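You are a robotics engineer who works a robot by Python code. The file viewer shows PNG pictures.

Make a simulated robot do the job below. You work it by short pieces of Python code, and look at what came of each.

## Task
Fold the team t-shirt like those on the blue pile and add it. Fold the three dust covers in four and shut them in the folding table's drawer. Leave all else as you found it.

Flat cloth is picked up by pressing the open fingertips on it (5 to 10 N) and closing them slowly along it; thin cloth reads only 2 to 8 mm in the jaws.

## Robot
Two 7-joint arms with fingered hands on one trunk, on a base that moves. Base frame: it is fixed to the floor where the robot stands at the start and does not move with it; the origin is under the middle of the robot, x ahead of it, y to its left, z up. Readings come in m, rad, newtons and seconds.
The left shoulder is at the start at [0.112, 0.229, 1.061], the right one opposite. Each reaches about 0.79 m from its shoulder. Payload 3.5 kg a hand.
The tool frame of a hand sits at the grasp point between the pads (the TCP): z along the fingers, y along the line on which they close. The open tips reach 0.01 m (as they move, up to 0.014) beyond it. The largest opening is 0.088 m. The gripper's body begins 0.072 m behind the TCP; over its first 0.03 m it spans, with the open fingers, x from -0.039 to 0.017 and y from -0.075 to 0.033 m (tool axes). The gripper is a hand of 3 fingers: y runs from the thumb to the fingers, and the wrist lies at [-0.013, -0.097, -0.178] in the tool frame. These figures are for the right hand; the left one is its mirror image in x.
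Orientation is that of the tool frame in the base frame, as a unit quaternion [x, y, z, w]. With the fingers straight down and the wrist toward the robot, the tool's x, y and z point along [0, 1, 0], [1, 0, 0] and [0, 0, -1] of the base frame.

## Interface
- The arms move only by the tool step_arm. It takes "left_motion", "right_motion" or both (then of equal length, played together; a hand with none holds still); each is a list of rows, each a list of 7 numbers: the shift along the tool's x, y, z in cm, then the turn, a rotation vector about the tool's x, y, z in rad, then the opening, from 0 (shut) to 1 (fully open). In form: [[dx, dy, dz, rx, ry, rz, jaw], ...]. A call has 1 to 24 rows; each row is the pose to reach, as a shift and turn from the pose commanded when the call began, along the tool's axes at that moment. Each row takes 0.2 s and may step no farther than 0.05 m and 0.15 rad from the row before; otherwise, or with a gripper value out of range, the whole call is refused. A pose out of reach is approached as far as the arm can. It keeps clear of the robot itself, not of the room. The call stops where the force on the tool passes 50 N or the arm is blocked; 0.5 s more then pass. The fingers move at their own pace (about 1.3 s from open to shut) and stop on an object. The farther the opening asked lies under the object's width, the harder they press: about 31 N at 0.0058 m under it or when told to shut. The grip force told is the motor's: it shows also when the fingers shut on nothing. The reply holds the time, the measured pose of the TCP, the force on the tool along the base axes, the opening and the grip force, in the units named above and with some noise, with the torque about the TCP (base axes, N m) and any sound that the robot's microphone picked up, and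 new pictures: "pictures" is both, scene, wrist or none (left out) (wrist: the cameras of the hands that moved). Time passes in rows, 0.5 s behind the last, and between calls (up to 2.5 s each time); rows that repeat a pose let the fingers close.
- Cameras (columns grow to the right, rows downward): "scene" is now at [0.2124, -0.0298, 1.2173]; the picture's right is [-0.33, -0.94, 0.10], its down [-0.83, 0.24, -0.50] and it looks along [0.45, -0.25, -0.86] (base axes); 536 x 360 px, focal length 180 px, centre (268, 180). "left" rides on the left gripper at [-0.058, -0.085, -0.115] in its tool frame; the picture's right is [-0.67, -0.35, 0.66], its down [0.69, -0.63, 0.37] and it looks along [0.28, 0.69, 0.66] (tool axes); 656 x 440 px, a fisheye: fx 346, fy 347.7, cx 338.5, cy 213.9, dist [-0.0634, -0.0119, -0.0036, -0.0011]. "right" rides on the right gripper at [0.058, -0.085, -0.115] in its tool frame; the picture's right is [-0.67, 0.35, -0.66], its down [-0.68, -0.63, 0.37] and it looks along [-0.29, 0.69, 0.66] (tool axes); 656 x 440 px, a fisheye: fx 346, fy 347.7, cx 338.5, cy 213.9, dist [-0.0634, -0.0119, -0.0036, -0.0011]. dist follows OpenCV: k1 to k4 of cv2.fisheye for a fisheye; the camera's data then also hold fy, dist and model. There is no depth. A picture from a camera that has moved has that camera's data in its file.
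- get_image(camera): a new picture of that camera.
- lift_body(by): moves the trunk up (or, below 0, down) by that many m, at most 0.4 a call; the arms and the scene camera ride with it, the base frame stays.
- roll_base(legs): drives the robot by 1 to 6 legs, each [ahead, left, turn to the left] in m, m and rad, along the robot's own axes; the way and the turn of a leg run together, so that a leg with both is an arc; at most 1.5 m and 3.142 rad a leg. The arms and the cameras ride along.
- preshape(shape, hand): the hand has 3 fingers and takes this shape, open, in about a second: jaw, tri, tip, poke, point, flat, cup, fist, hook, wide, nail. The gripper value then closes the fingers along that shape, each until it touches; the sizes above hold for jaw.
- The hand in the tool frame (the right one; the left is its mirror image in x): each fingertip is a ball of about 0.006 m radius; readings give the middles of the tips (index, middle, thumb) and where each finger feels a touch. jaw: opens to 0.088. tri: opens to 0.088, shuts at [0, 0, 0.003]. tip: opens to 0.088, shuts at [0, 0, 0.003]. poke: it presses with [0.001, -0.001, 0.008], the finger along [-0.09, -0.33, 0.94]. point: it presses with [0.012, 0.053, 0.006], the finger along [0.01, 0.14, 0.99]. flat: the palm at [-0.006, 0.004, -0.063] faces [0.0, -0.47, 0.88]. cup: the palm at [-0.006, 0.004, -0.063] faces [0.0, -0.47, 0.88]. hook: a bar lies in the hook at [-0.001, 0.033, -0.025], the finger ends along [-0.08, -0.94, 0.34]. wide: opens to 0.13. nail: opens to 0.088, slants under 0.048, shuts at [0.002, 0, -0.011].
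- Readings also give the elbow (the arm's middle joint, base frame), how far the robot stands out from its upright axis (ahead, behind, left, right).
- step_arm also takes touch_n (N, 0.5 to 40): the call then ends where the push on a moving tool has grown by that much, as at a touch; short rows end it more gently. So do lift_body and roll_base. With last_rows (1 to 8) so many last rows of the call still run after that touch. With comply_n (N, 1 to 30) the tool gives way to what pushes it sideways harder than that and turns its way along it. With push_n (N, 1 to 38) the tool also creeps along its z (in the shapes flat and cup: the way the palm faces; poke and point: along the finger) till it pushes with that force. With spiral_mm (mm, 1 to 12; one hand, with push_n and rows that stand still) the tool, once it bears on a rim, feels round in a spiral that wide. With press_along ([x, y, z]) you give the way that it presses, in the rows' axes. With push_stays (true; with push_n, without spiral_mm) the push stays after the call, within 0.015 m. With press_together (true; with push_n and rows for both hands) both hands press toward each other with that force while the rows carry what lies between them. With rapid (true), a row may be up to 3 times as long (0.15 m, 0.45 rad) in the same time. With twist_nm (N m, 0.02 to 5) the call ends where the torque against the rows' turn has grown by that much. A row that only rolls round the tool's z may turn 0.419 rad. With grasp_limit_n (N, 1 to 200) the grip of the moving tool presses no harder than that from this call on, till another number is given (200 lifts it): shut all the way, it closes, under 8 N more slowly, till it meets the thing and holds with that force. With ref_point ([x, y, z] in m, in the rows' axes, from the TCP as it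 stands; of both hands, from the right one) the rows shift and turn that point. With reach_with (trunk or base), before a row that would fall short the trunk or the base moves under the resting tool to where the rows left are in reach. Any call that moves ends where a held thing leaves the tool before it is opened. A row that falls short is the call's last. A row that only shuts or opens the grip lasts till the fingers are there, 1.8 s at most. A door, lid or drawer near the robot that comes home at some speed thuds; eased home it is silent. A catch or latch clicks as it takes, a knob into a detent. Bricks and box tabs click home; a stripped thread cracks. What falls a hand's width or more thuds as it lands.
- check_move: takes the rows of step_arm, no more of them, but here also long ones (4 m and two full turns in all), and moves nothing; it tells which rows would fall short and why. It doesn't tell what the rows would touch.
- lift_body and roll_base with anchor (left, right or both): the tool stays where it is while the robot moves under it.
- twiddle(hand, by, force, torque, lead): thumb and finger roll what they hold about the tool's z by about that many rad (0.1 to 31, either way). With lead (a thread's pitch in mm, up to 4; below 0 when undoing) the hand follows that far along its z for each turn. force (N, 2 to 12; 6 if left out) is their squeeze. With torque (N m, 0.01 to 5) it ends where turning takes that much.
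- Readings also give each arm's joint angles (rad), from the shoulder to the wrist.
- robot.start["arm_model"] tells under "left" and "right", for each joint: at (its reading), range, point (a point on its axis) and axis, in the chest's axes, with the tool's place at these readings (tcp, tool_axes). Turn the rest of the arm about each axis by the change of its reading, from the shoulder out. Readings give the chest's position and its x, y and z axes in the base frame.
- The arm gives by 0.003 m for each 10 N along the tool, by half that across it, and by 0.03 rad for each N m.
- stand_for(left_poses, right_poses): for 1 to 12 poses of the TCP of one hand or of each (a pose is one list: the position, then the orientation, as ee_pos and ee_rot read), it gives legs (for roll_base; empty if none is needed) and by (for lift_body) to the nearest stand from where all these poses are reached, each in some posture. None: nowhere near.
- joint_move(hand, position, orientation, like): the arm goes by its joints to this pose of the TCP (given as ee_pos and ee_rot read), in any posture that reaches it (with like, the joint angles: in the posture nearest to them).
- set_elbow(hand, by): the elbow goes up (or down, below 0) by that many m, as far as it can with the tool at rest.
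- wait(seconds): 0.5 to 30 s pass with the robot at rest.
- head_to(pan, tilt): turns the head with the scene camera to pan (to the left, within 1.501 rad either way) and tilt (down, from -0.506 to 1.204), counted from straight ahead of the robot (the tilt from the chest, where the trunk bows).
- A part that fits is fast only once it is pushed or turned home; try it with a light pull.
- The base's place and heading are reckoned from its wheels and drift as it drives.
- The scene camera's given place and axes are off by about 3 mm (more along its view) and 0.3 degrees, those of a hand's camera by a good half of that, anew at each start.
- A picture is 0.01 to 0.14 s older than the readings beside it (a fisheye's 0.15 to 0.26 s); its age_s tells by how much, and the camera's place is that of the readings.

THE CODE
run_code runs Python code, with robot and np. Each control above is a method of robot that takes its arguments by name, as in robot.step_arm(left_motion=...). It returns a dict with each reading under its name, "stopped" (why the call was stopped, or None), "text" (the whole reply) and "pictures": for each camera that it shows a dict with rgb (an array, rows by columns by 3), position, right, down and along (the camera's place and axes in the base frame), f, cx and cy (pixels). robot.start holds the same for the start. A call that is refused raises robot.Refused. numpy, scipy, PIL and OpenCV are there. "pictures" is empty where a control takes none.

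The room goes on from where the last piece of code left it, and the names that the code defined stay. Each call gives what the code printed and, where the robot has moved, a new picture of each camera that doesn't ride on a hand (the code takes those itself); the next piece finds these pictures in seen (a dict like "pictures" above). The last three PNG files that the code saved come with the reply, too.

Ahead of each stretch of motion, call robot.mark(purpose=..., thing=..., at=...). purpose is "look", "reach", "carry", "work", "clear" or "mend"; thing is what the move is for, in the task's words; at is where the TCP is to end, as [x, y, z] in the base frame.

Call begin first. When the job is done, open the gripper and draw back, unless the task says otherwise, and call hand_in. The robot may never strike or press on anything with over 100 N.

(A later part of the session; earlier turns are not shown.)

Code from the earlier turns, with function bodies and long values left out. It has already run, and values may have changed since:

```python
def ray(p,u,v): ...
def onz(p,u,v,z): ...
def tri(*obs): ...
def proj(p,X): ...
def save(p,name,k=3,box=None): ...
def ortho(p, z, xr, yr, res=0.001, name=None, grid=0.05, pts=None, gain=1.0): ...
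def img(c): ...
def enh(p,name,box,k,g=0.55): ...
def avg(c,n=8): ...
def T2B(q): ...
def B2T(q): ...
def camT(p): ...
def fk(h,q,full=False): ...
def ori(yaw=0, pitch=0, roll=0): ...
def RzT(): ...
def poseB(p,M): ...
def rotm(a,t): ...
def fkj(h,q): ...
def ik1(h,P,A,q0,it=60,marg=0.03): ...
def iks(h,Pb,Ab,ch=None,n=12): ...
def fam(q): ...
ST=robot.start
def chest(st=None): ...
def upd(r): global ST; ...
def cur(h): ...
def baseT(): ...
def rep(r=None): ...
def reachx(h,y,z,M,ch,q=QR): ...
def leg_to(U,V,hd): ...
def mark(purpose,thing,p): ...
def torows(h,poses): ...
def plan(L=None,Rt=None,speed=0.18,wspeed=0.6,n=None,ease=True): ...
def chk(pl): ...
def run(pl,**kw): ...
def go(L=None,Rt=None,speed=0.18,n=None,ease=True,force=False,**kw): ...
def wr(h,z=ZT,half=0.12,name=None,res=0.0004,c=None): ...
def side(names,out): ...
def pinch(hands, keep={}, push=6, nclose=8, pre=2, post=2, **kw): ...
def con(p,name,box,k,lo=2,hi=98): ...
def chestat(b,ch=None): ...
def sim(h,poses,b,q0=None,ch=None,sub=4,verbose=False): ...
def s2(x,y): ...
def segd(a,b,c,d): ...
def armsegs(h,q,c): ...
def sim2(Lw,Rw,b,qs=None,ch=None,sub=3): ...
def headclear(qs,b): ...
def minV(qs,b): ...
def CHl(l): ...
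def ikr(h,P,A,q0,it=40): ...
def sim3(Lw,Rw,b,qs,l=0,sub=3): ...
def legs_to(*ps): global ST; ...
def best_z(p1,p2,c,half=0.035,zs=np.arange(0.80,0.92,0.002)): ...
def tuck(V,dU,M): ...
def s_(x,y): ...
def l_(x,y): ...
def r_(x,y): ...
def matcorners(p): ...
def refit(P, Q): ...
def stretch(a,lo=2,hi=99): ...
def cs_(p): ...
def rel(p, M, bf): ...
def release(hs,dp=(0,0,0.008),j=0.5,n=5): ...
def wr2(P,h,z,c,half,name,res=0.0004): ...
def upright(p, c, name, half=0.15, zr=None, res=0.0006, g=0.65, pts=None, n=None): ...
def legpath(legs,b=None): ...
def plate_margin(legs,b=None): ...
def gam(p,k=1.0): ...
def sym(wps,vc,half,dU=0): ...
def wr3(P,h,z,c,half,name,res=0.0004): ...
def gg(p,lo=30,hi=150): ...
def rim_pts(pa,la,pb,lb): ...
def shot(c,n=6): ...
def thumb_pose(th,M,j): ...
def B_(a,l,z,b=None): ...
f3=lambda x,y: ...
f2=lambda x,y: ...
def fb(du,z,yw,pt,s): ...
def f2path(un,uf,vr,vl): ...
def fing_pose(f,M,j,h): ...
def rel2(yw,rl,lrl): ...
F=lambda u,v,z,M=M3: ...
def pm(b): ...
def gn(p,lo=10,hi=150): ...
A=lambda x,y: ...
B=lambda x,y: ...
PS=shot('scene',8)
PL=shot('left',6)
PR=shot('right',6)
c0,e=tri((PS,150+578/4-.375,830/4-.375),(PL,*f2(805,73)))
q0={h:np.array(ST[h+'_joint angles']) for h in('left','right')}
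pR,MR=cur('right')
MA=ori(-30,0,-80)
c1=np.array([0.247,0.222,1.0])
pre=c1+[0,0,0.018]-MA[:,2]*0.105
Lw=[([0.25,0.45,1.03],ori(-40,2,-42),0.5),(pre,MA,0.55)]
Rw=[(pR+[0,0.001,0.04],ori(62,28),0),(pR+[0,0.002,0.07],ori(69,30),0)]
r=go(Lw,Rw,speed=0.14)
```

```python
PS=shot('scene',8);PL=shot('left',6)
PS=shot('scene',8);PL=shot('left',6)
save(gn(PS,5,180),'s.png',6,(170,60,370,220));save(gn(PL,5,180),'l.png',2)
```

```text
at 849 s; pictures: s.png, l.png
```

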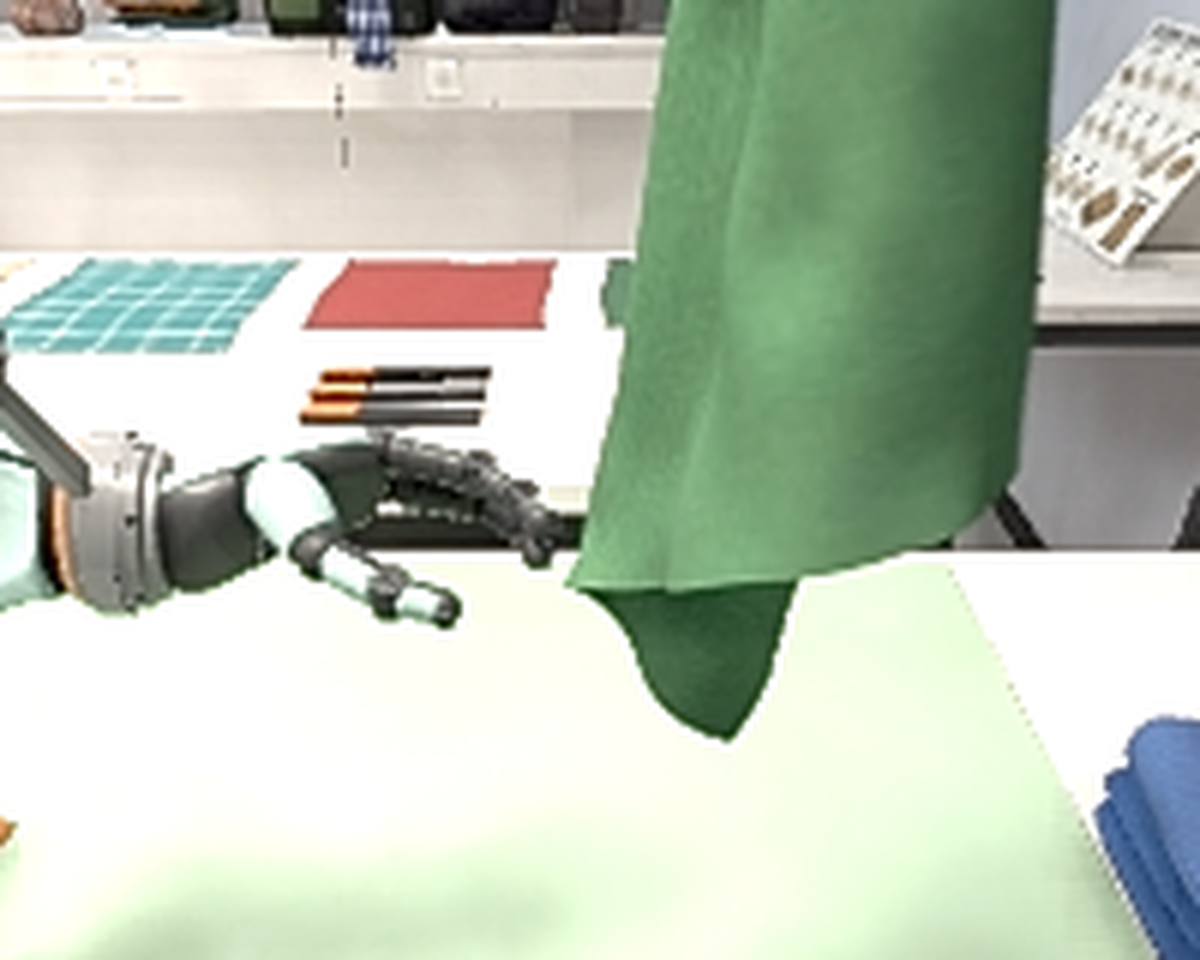

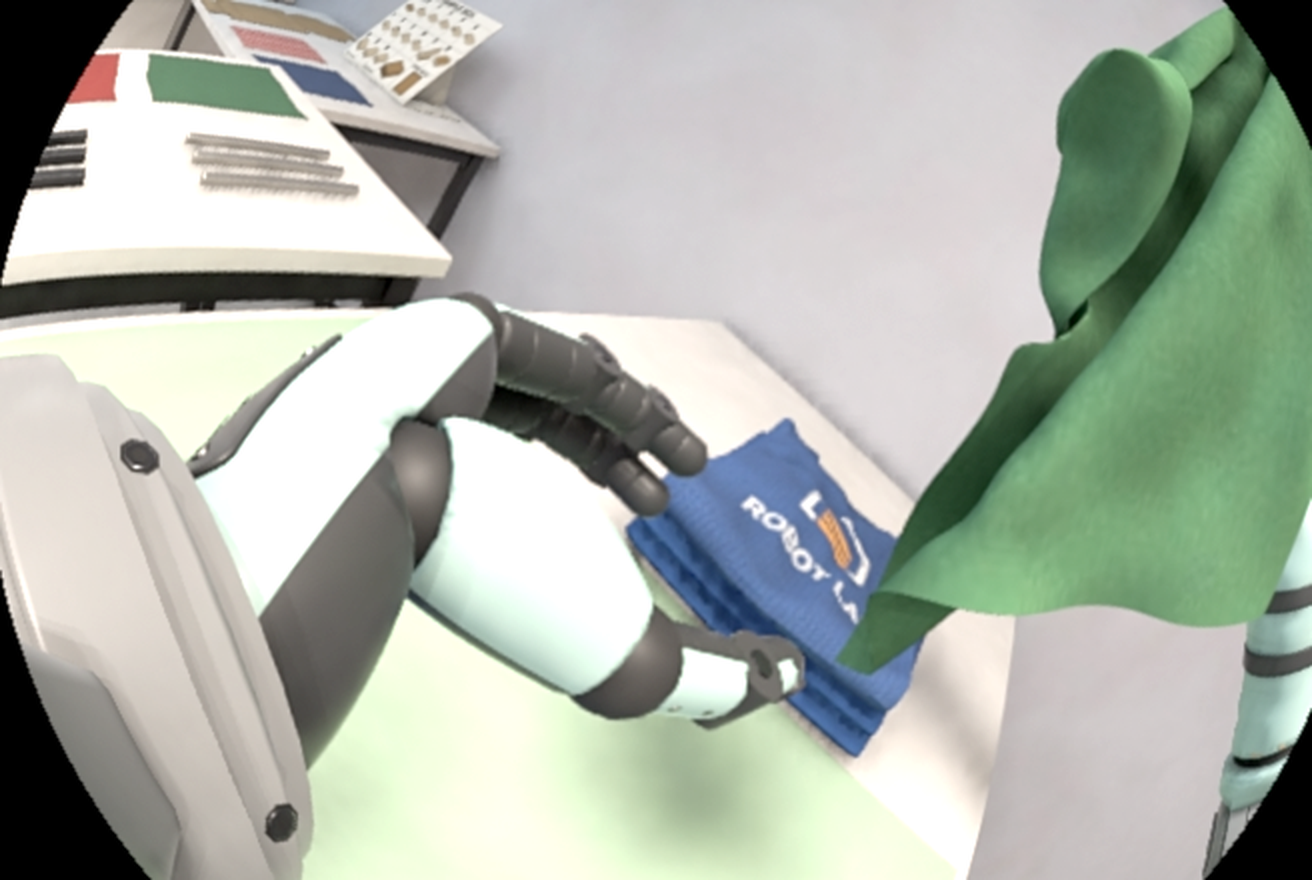

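```python
S6=lambda x,y:(170+x/6-.42,60+y/6-.42)
print(tri((PS,*S6(728,741)),(PL,*f2(868,673))),tri((PS,*S6(568,585)),(PL,*f2(876,593))))
print(rim_pts(PS,[S6(690,725),S6(650,688),S6(632,640),S6(600,605)],PL,[f2(868,673),f2(838,661),f2(858,628),f2(872,596)]).round(3))
print(rim_pts(PS,[S6(755,700),S6(778,650),S6(795,590)],PL,[f2(868,673),f2(905,648),f2(955,610),f2(1000,570)]).round(3))
save(gn(PL,5,150),'l.png',8,(390,260,510,360))
```

```text
(array([0.2427, 0.232 , 1.0026]), [0.0009, 0.0009]) (array([0.2659, 0.2843, 1.048 ]), [0.0012, 0.0012])
[[0.248 0.244 1.007]
 [0.257 0.257 1.015]
 [0.262 0.263 1.031]
 [0.265 0.274 1.042]]
[[0.238 0.225 1.024]
 [0.235 0.221 1.045]
 [0.237 0.219 1.06 ]]
at 849 s; pictures: l.png
```

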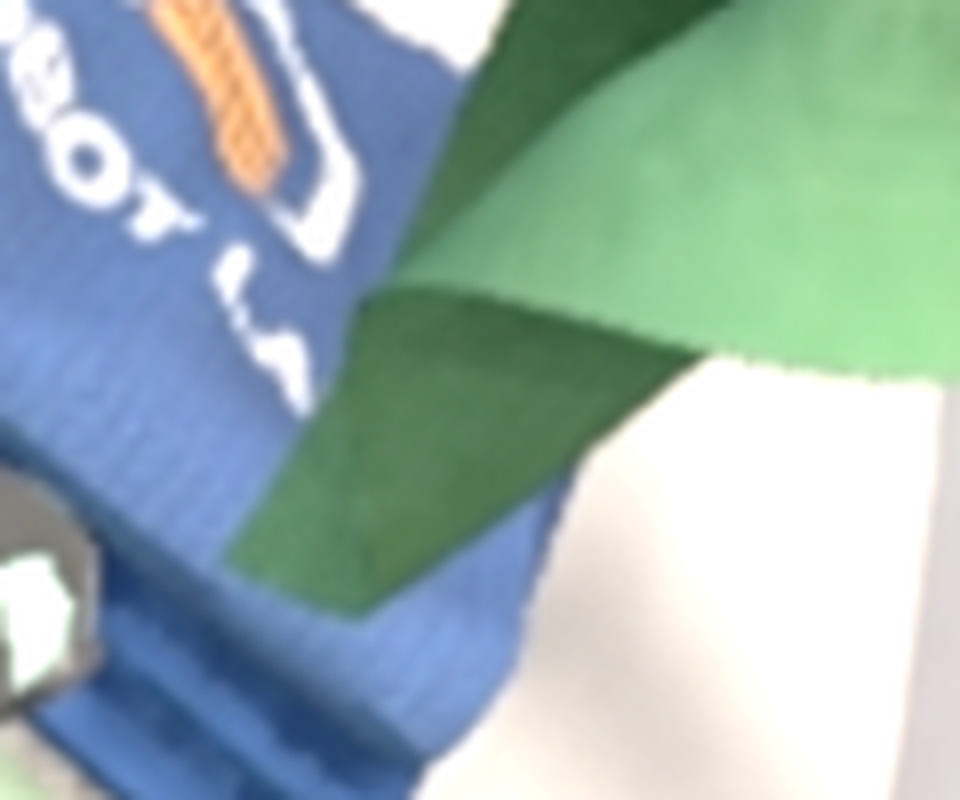

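```python
MA=ori(-29,0,-84);pA=np.array([0.2485,0.2415,1.023])
mark('reach','green dust cover',pA)
r=go([(pA-MA[:,2]*0.05,MA,0.5),(pA,MA,0.42)],None,speed=0.07);rep(r)
PS=shot('scene',2);PL=shot('left',2)
save(gn(PS,5,180),'s.png',9,(230,120,350,210));save(gn(PL,5,180),'l.png',4,(250,150,500,380))
```

```text
t 852.2 stopped: None | base [-0.286  0.281 -0.216]
  left [0.2477 0.2408 1.0223] yaw -29 z [-0.48 -0.87 -0.11] F [-0.5, 0.6, 0.6] open 0.0362 grip 0.1 q [ 1.32  0.88 -0.71  1.79  2.25 -0.63  0.97] el [0.09 0.67 0.94]
  right [0.2391 0.2225 1.3655] yaw 69 z [ 0.18  0.46 -0.87] F [0.4, 0.1, -0.1] open 0.0018 grip 30.6 q [ 2.38  0.79 -0.47  0.88  2.4  -1.9   0.43] el [ 0.07 -0.01  1.22]
  >> left joints allow a turn about the tool's z of: [1.745, -1.571]
at 855 s; pictures: scene, s.png, l.png
```

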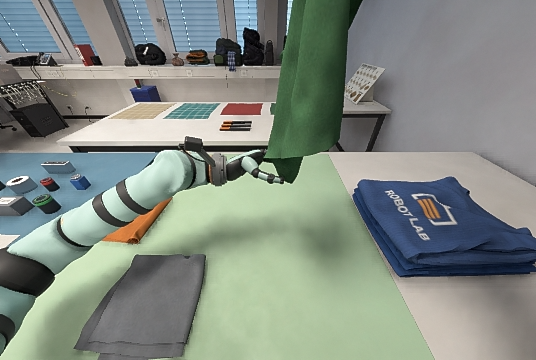

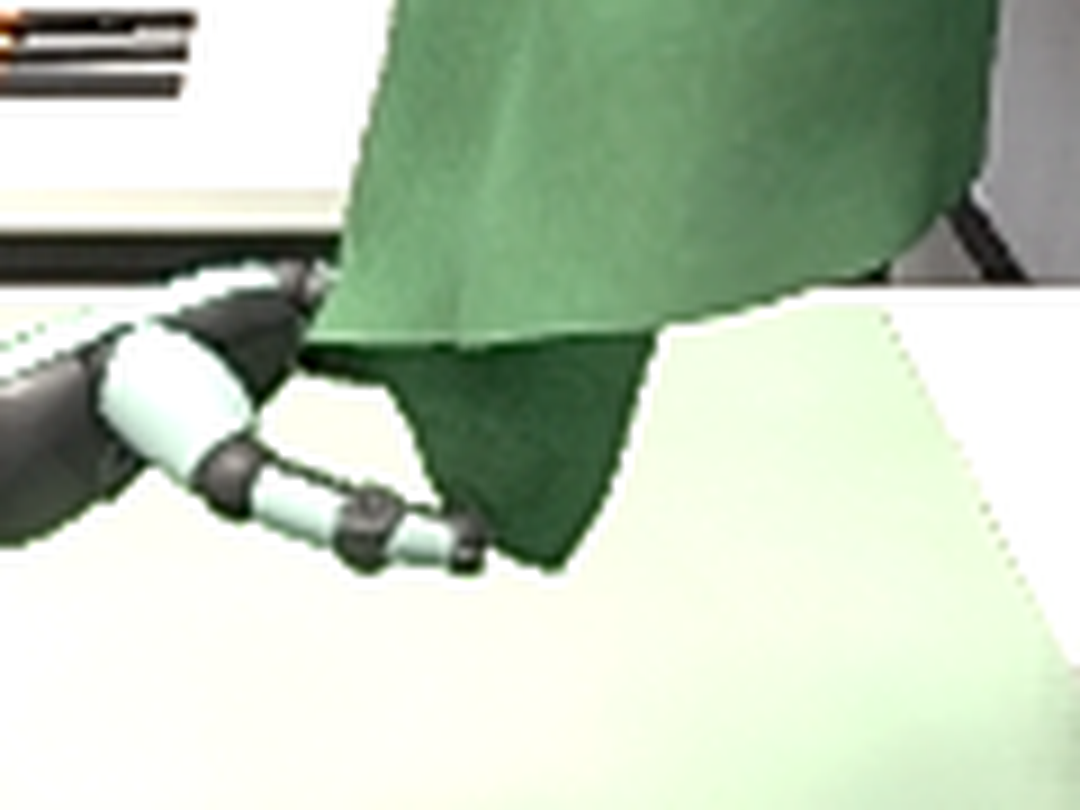

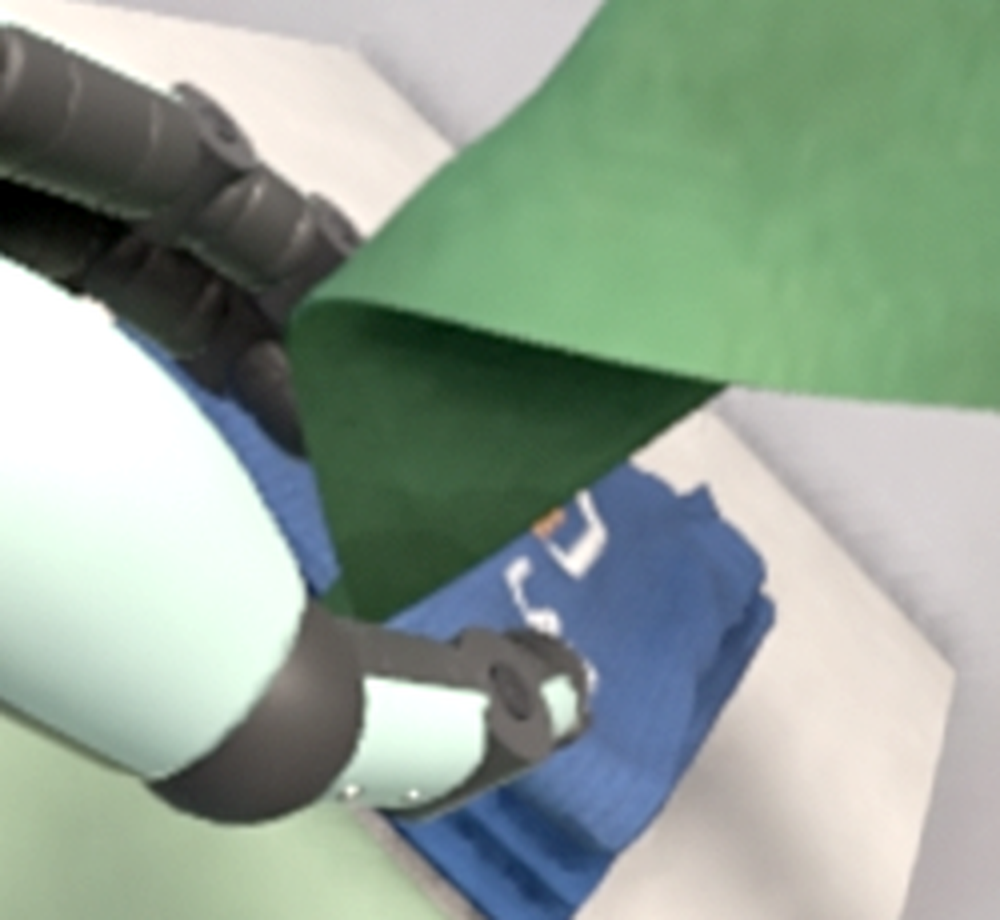

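```python
p0,M0=cur('left');p1=p0+[0,-0.001,-0.005]
r=run({'left':[(p0+(p1-p0)*min(1,i/2),M0,j) for i,j in enumerate([0.34,0.26,0.18,0.1,0.03,0,0,0],1)]});rep(r);print(ST['left_fingertips'])
PS=shot('scene',2);PL=shot('left',2)
save(gn(PS,5,180),'s.png',9,(230,120,350,210));save(gn(PL,5,180),'l.png',4,(250,150,500,380))
```

```text
t 861.9 stopped: None | base [-0.286  0.281 -0.216]
  left [0.2471 0.2388 1.018 ] yaw -29 z [-0.48 -0.87 -0.1 ] F [0.6, 1.1, 0.9] open 0.0022 grip 31.4 q [ 1.32  0.87 -0.72  1.79  2.24 -0.63  0.96] el [0.09 0.67 0.94]
  right [0.239  0.2223 1.3655] yaw 69 z [ 0.18  0.46 -0.87] F [-0.1, -0.3, 0.1] open 0.0018 grip 31.0 q [ 2.38  0.79 -0.47  0.88  2.4  -1.9   0.43] el [ 0.07 -0.01  1.22]
  >> left joints allow a turn about the tool's z of: [1.745, -1.745]
[[-0.0046, 0.0049, 0.002], [0.0108, 0.0038, 0.0004], [-0.0016, -0.0001, 0.0008]]
at 865 s; pictures: scene, s.png, l.png
```

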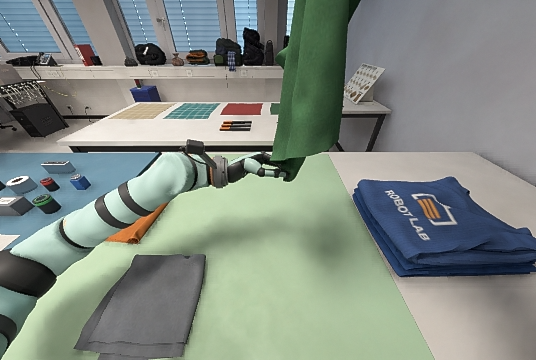

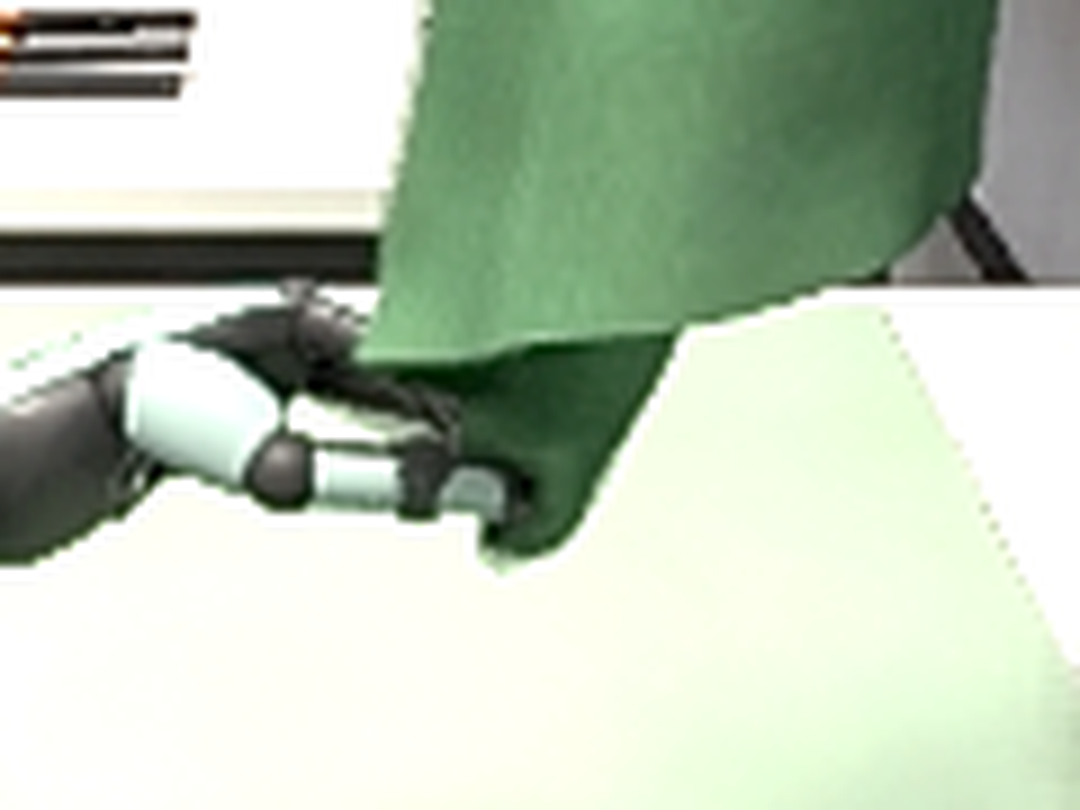

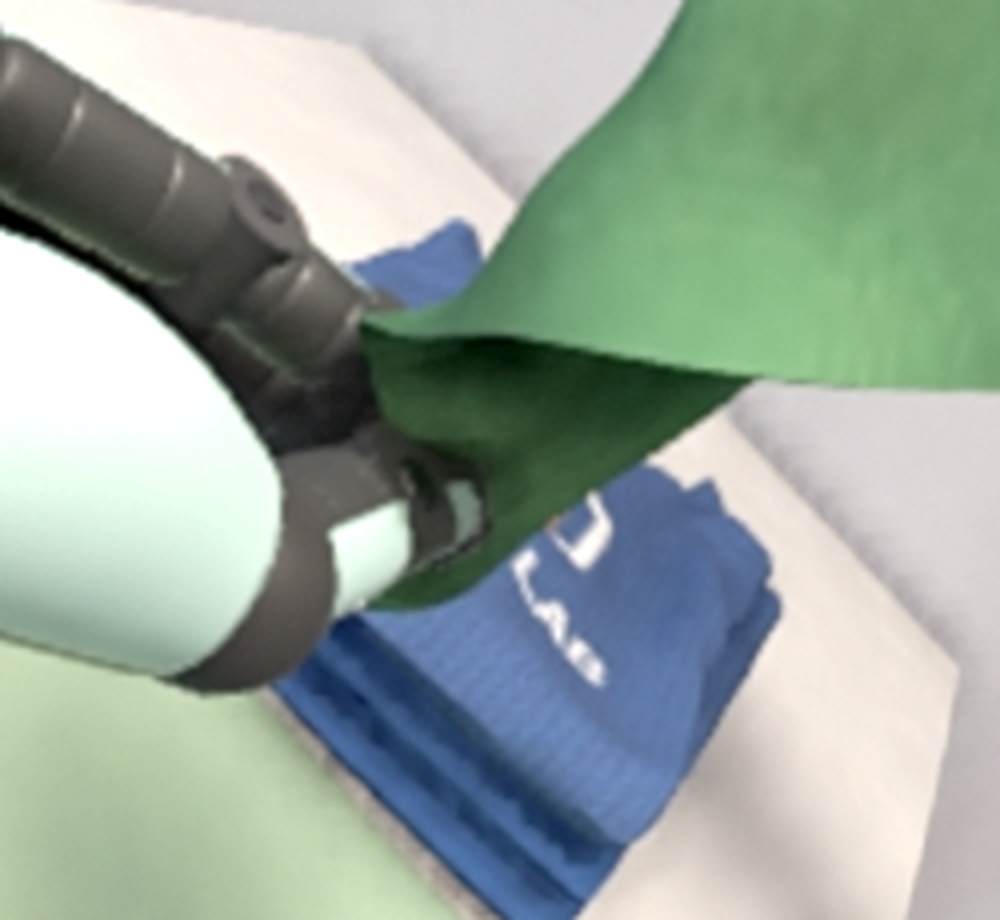

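```python
q0={h:np.array(ST[h+'_joint angles']) for h in('left','right')}
Lw=[([0.247,0.33,1.09],ori(-32,5,-60),0),([0.243,0.39,1.22],ori(-40,15,-28),0),([0.238,0.365,1.35],ori(-50,28,0),0)]
Rw=[([0.24,0.14,1.31],ori(58,24),0),([0.24,0.11,1.20],ori(48,18,8),0),([0.225,0.17,1.12],ori(42,14,25),0)]
print(sim3([cur('left')]+Lw,[cur('right')]+Rw,baseT(),q0,-0.022))
mark('carry','green dust cover',Lw[-1][0])
r=go(Lw,Rw,speed=0.14);rep(r)
mark('clear','green dust cover',[0.22,0.10,1.10])
p0,M0=cur('right')
r=run({'right':[(p0+np.array([0,-0.012,0.002])*max(0,i-3),M0,j) for i,j in enumerate([0.2,0.45,0.6,0.6,0.6,0.6,0.6,0.6])]});rep(r);print(ST['right_fingertips'])
```

```text
({'err': 0.0, 'clear': 0.197, 'el': 0.91, 'head': 0.19, 'minV': -0.23}, {'left': array([ 2.3899,  0.9384, -0.5946,  1.1305,  2.2354, -1.8577,  0.7294]), 'right': array([ 1.768 ,  1.2976, -0.6255,  1.8203,  2.3265, -1.4128,  0.9694])})
t 870.6 stopped: None | base [-0.286  0.281 -0.216]
  left [0.2385 0.3644 1.3486] yaw -50 z [ 0.3  -0.35 -0.89] F [0.3, -1.8, -0.7] open 0.0 grip 31.2 q [ 2.38  1.   -0.68  1.2   2.27 -1.78  0.72] el [0.06 0.62 1.22]
  right [0.2253 0.1715 1.1216] yaw 36 z [-0.1   0.47 -0.88] F [-0.2, 0.4, 0.4] open 0.0013 grip 31.0 q [ 1.67  1.23 -0.51  1.84  2.28 -1.49  1.02] el [ 0.05 -0.16  1.07]
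  >> left joints allow a turn about the tool's z of: [0.873, -1.92]
  >> right joints allow a turn about the tool's z of: [1.745, -1.047]
t 874.9 stopped: None | base [-0.286  0.281 -0.216]
  left [0.2384 0.3639 1.3485] yaw -50 z [ 0.3  -0.35 -0.89] F [0.7, 0.3, -0.5] open 0.0 grip 30.9 q [ 2.38  1.   -0.68  1.2   2.27 -1.78  0.72] el [0.06 0.62 1.21]
  right [0.2254 0.123  1.1272] yaw 36 z [-0.1   0.47 -0.88] F [-0.3, -0.7, 0.8] open 0.0528 grip 0.0 q [ 1.6   1.33 -0.44  1.79  2.42 -1.53  0.92] el [ 0.02 -0.19  1.07]
  >> right joints allow a turn about the tool's z of: [1.745, -0.873]
[[0.0049, 0.0326, 0.0027], [-0.0102, 0.0331, 0.0022], [-0.0003, -0.0325, 0.0026]]
at 875 s; pictures: scene
```

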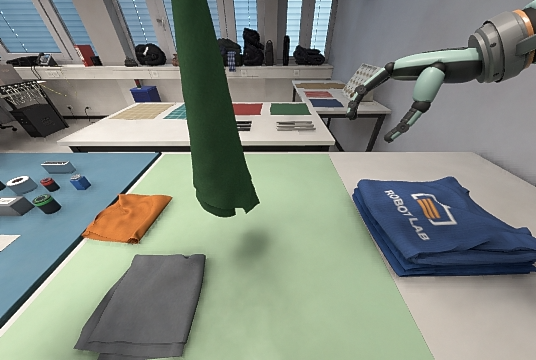

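```python
PS=shot('scene',3);PL=shot('left',2);PR=shot('right',3)
save(gn(PS,5,200),'s.png',3.5,(110,0,430,290));save(gn(PL,5,190),'l.png',1.5);save(gn(PR,5,190),'r.png',2)
```

```text
at 875 s; pictures: s.png, l.png, r.png
```

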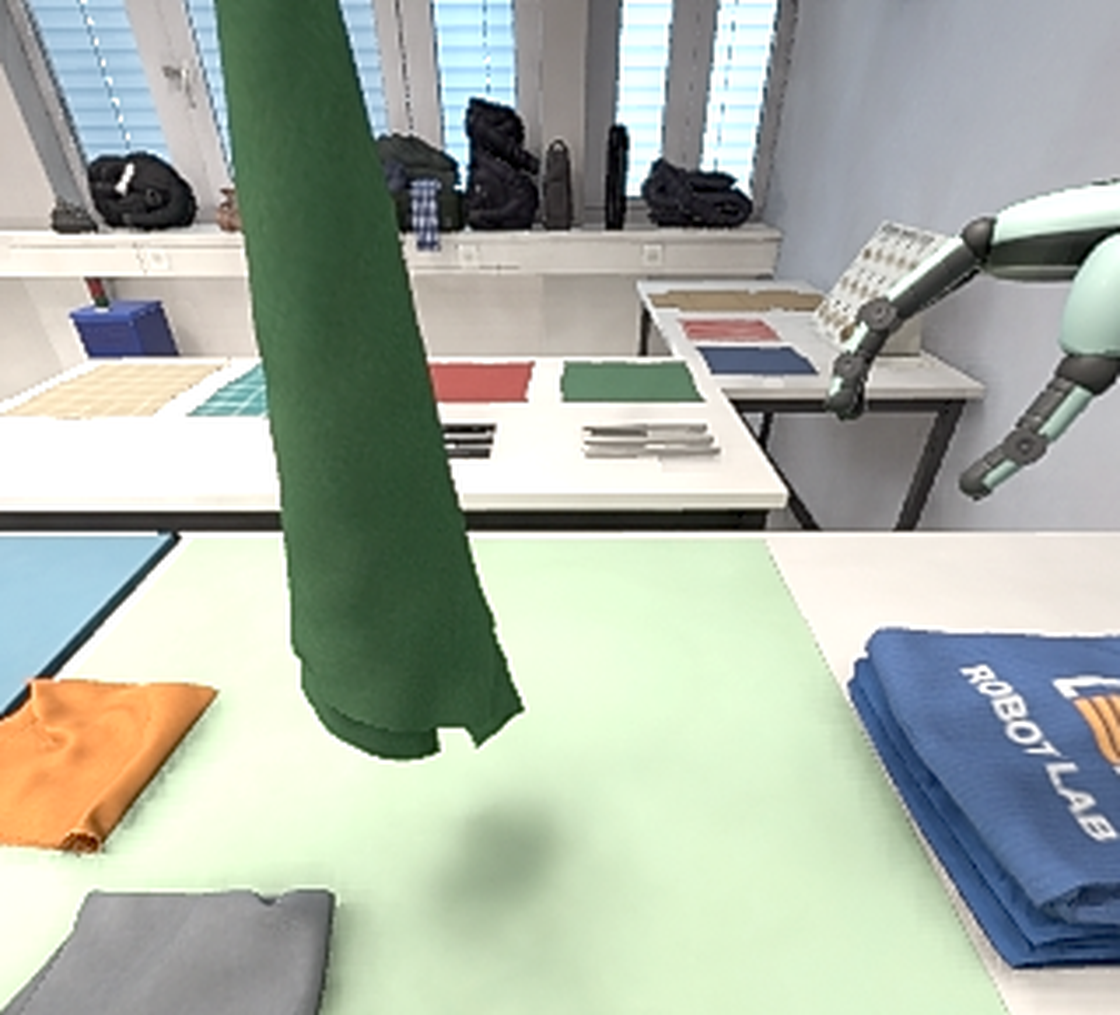

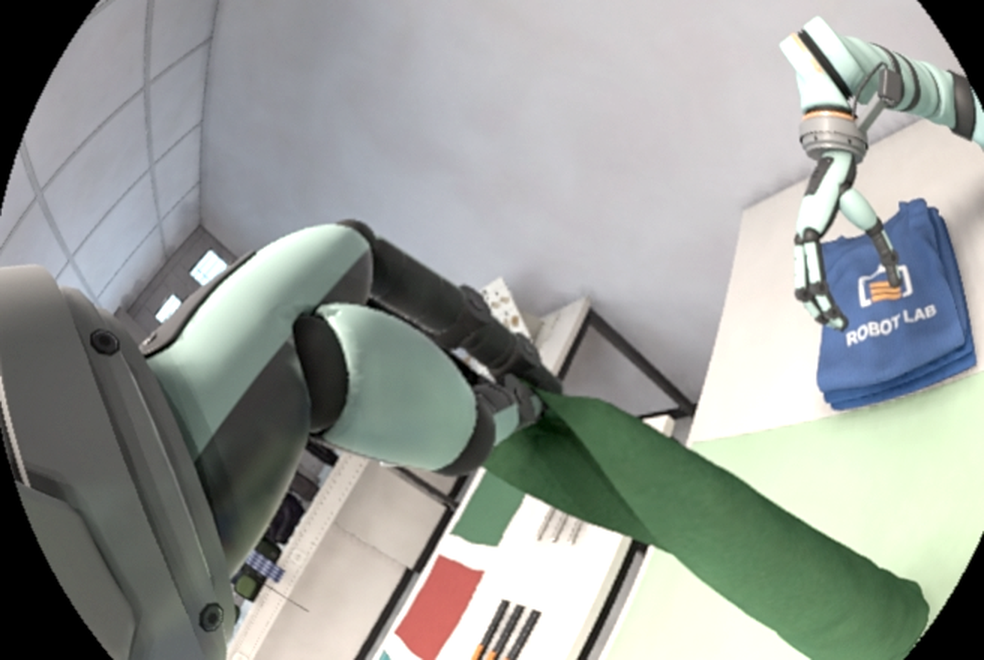

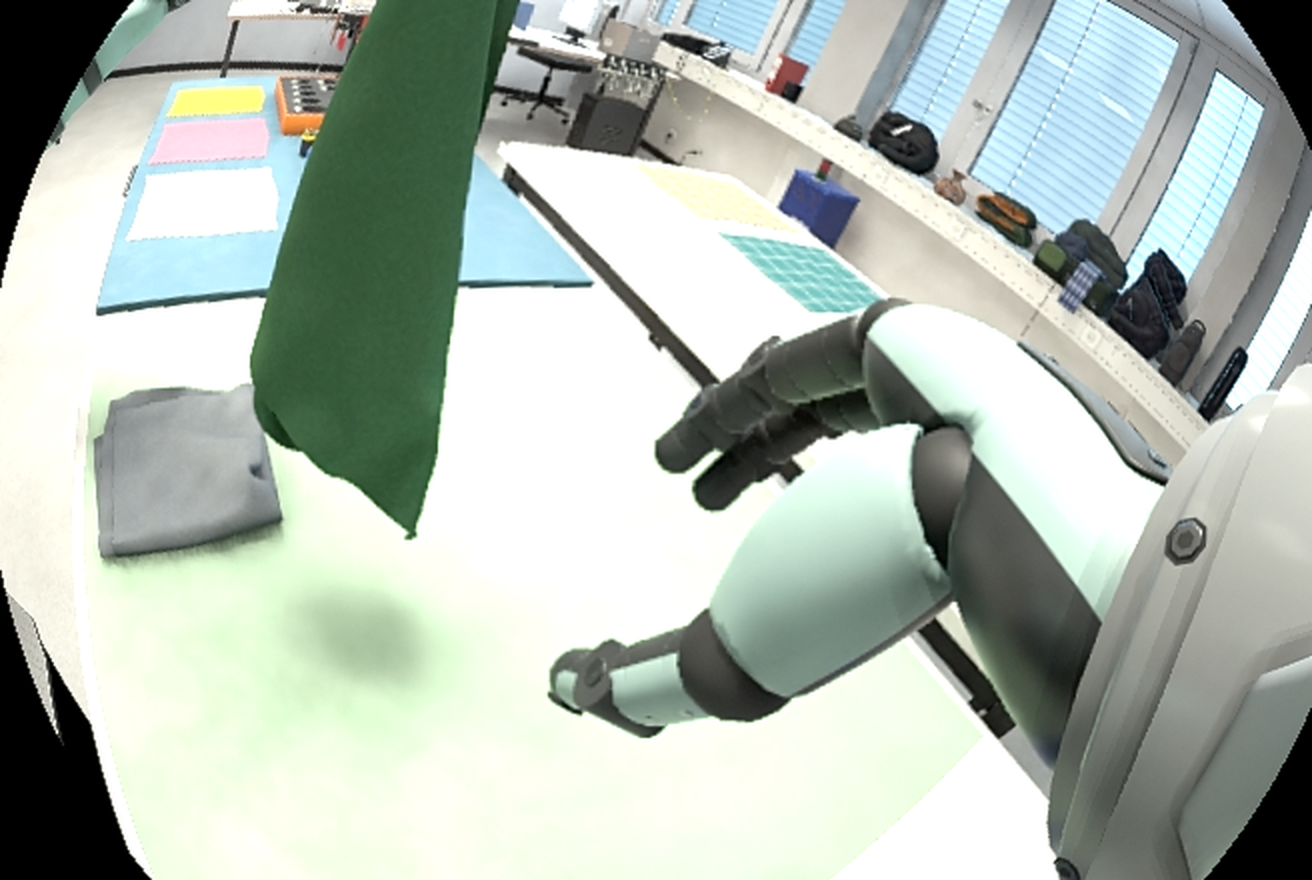

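```python
PS=shot('scene',8);PR=shot('right',8);PL=shot('left',4)
save(gn(PS,5,110),'s.png',12,(185,150,275,225));save(gn(PR,5,110),'r.png',6,(110,130,260,285))
S35=lambda x,y:(110+x/3.5-.36,y/3.5-.36)
pL=cur('left')[0]
for s in [(523,710),(476,747),(440,752)]:
    x,e=tri((PS,*S35(*s)),(PR,*f2(413,538)));print(x,e,np.linalg.norm(x-pL))
x,e=tri((PS,*S35(415,760)),(PR,*f2(285,445)));print(x,e,np.linalg.norm(x-pL))
```

```text
[0.258  0.295  0.9314] [0.0025, 0.0025] 0.42321279605893725
[0.2767 0.333  0.8784] [0.0004, 0.0004] 0.47271263839178557
[0.2936 0.3624 0.8469] [0.0049, 0.0049] 0.504655739658792
[0.1905 0.3505 0.9632] [0.0016, 0.0016] 0.3884868407125147
at 875 s; pictures: s.png, r.png
```

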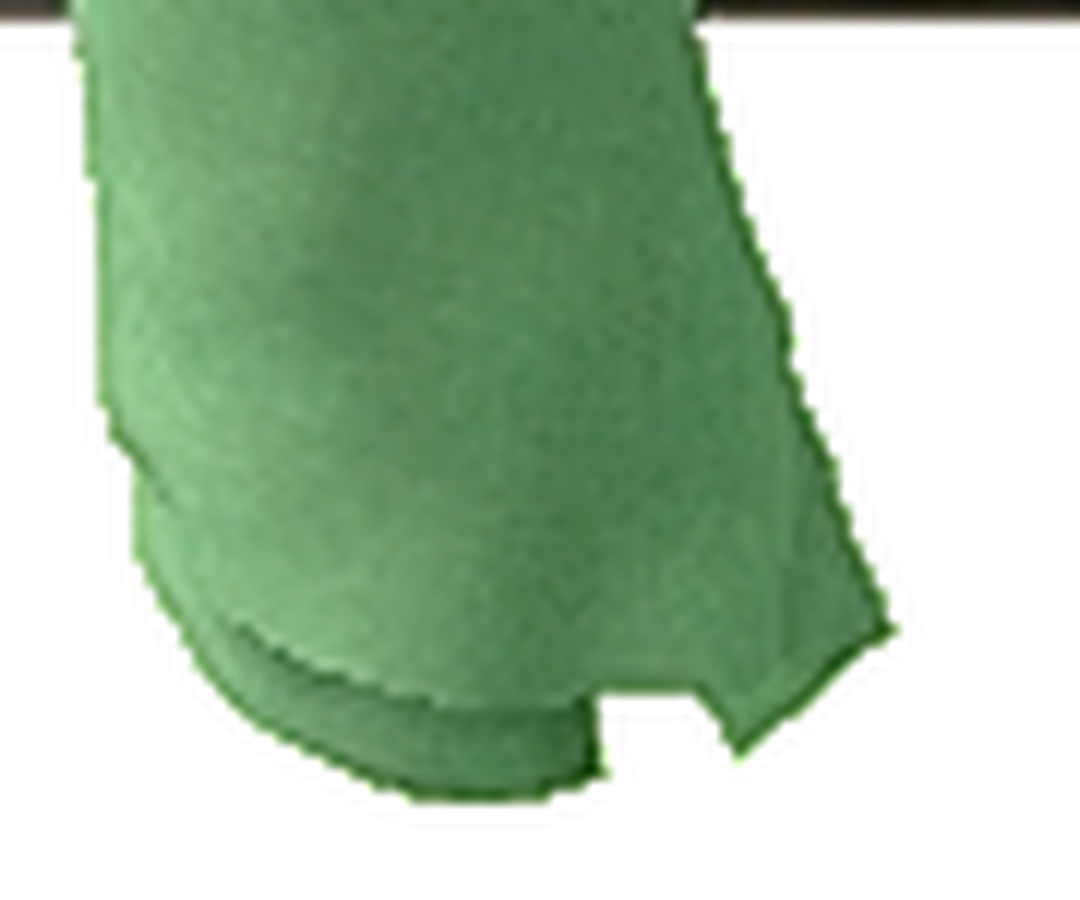

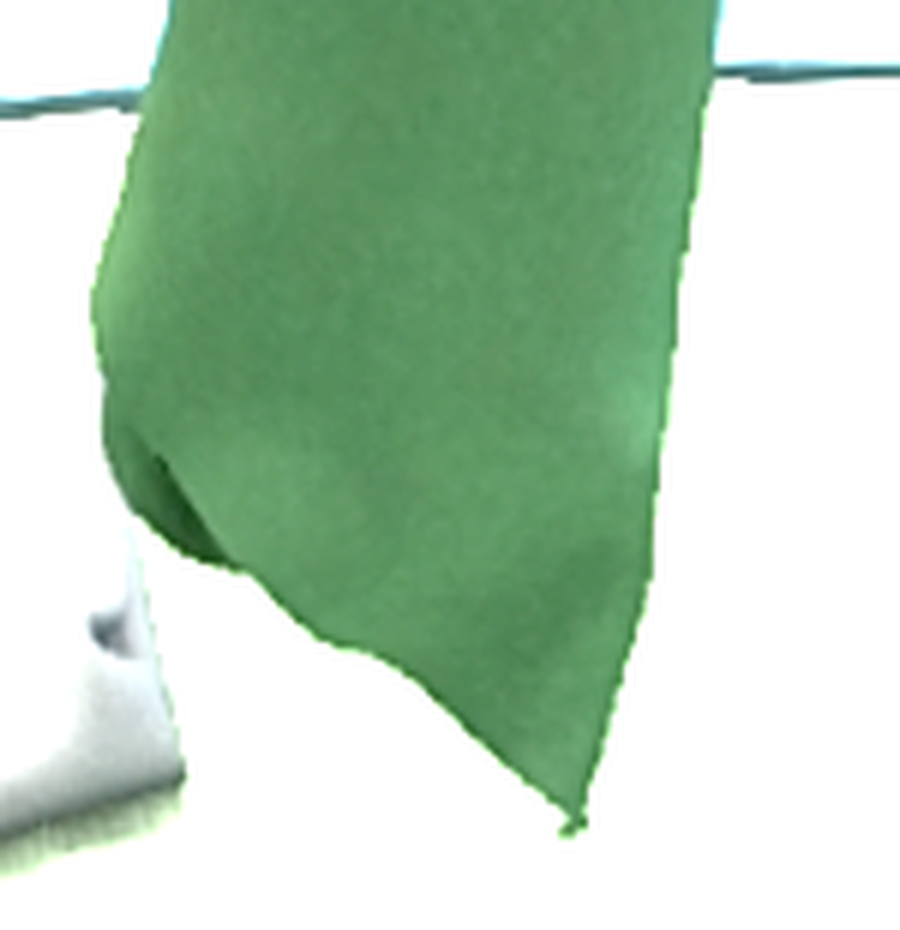

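```python
PL=shot('left',10)
save(gn(PL,5,110),'l.png',4,(300,230,656,440));upright(gn(PS,5,130),[0.25,0.365,1.33],'s.png',half=0.15,zr=(0.82,1.33),g=1);upright(gn(PR,5,130),[0.25,0.365,1.33],'r.png',half=0.15,zr=(0.82,1.33),g=1);print(PR['position'],PL['position'])
```

```text
[0.1348 0.0591 1.235 ] [0.1109 0.4248 1.411 ]
at 875 s; pictures: l.png, s.png, r.png
```

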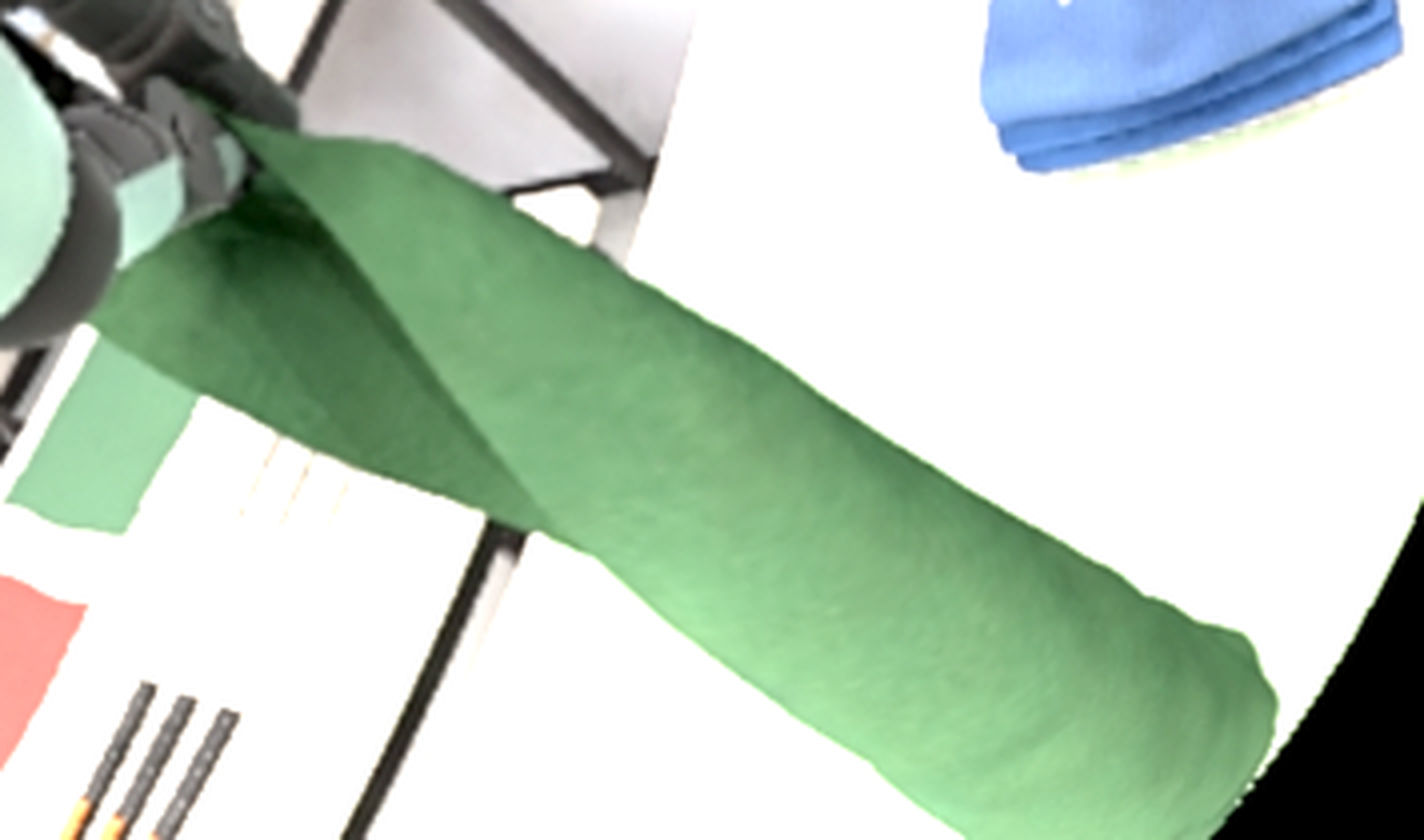

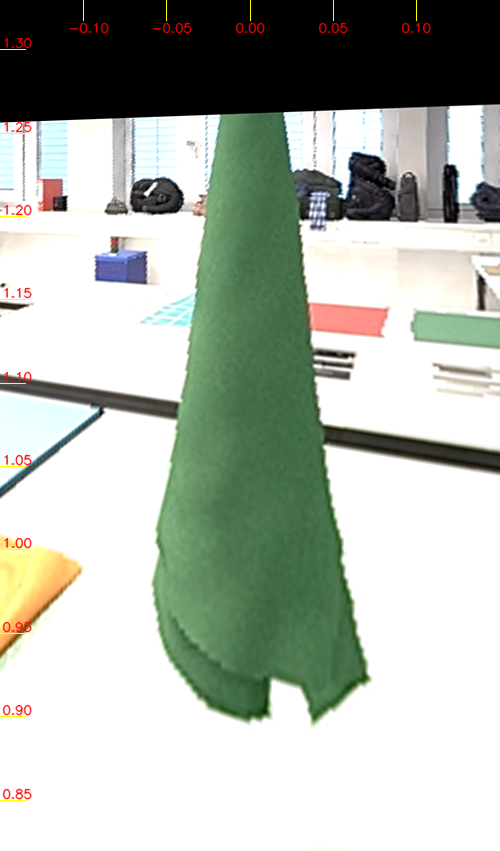

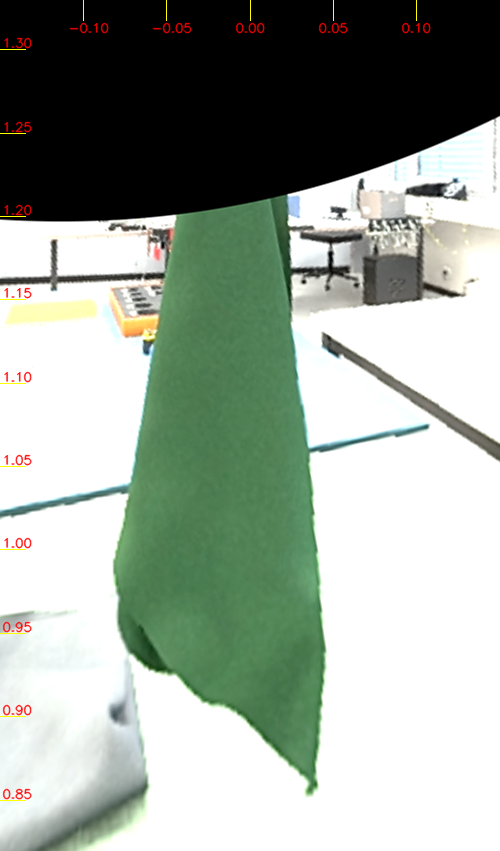

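```python
q0={h:np.array(ST[h+'_joint angles']) for h in('left','right')}
for yw,pt,p in [(30,22,[0.25,0.36,1.335]),(45,20,[0.27,0.38,1.335]),(60,15,[0.27,0.40,1.335]),(45,10,[0.25,0.40,1.33]),(70,10,[0.27,0.42,1.33]),(-110,25,[0.22,0.36,1.34]),(-140,10,[0.18,0.36,1.33])]:
    Lw=[(np.array(p),ori((yw-50)/2,(pt+28)/2),0),(np.array(p),ori(yw,pt),0)]
    s,q=sim3([cur('left')]+Lw,[cur('right')]*3,baseT(),q0,-0.022);print(yw,pt,s,q['left'].round(2),chk(plan(Lw,None,speed=0.15))[:150])
```

```text
30 22 {'err': 0.0, 'clear': 0.21, 'el': 1.07, 'head': 0.106, 'minV': -0.25} [ 2.86  0.63 -1.44  0.91  2.27 -2.55  2.12] every row is in reach
45 20 {'err': 0.0, 'clear': 0.214, 'el': 1.07, 'head': 0.06, 'minV': -0.25} [ 2.83  0.41 -1.43  0.46  2.19 -2.71  2.14] every row is in reach
60 15 {'err': 0.019, 'clear': 0.229, 'el': 1.07, 'head': 0.044, 'minV': -0.25} [ 2.86  0.34 -1.81  0.28  2.62 -2.83  2.35] left hand would fall short: row 17, 18 (row 17: the arm is stretched; short by 0.001 m and 0.105 rad; the last pose is in reach with the trunk moved b
45 10 {'err': 0.0, 'clear': 0.245, 'el': 1.07, 'head': 0.071, 'minV': -0.25} [ 2.91  0.48 -1.73  0.46  2.67 -2.77  2.21] every row is in reach
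70 10 {'err': 0.039, 'clear': 0.25, 'el': 1.07, 'head': 0.067, 'minV': -0.25} [ 2.91  0.45 -2.03  0.46  2.83 -2.83  2.51] left hand would fall short: row 17, 18, 19 (row 17: the arm is stretched; short by 0.001 m and 0.105 rad; the last pose is in reach with the trunk mov
-110 25 {'err': 0.035, 'clear': 0.244, 'el': 1.07, 'head': 0.141, 'minV': -0.25} [ 2.64  0.61 -0.01  0.06  2.83 -2.83  0.33] left hand would fall short: row 9, 10 (row 9: joint 5 at its end (1 is at the shoulder); short by 0.003 m and 0.14 rad; the last pose is in reach with
-140 10 {'err': 0.382, 'clear': 0.017, 'el': 1.07, 'head': -0.049, 'minV': -0.25} [ 2.94  0.03 -0.55  0.06  2.83 -2.83 -1.11] left hand would fall short: row 8, 9, 10, 11, 12, 13, 14, 15 (row 8: joint 5 at its end (1 is at the shoulder); short by 0.002 m and 0.105 rad; the la
at 875 s; pictures: scene
```

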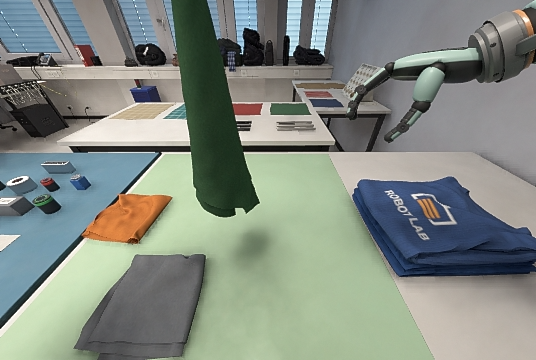

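```python
mark('reach','green dust cover',[0.26,0.36,1.335])
r=go([([0.25,0.362,1.342],ori(-8,23),0),([0.26,0.36,1.335],ori(36,18),0)],None,speed=0.15);rep(r)
```

```text
t 878.8 stopped: None | base [-0.286  0.281 -0.216]
  left [0.2608 0.3588 1.3381] yaw 36 z [ 0.26  0.18 -0.95] F [0.3, 0.2, -0.5] open 0.0 grip 31.7 q [ 2.89  0.54 -1.61  0.72  2.39 -2.54  2.11] el [-0.01  0.46  1.3 ]
  right [0.2253 0.1231 1.1272] yaw 36 z [-0.1   0.47 -0.88] F [0.1, -0.3, 0.1] open 0.0528 grip 0.1 q [ 1.6   1.33 -0.44  1.79  2.41 -1.54  0.92] el [ 0.02 -0.19  1.07]
  >> left joints allow a turn about the tool's z of: [1.571, -0.175]
at 879 s; pictures: scene
```

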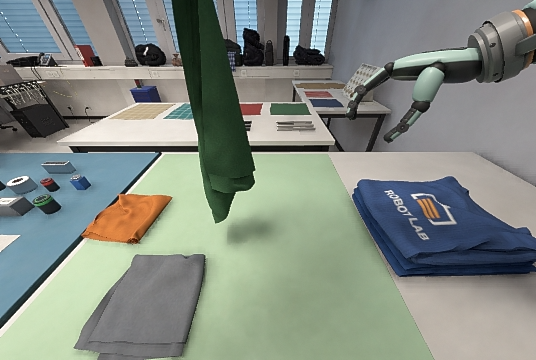

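```python
PS=shot('scene',5);PR=shot('right',5);PL=shot('left',3)
save(gn(PS,5,120),'s.png',5,(150,0,320,250));save(gn(PR,5,120),'r.png',3.5,(80,0,330,310));save(gn(PL,5,150),'l.png',2)
```

```text
at 883 s; pictures: s.png, r.png, l.png
```

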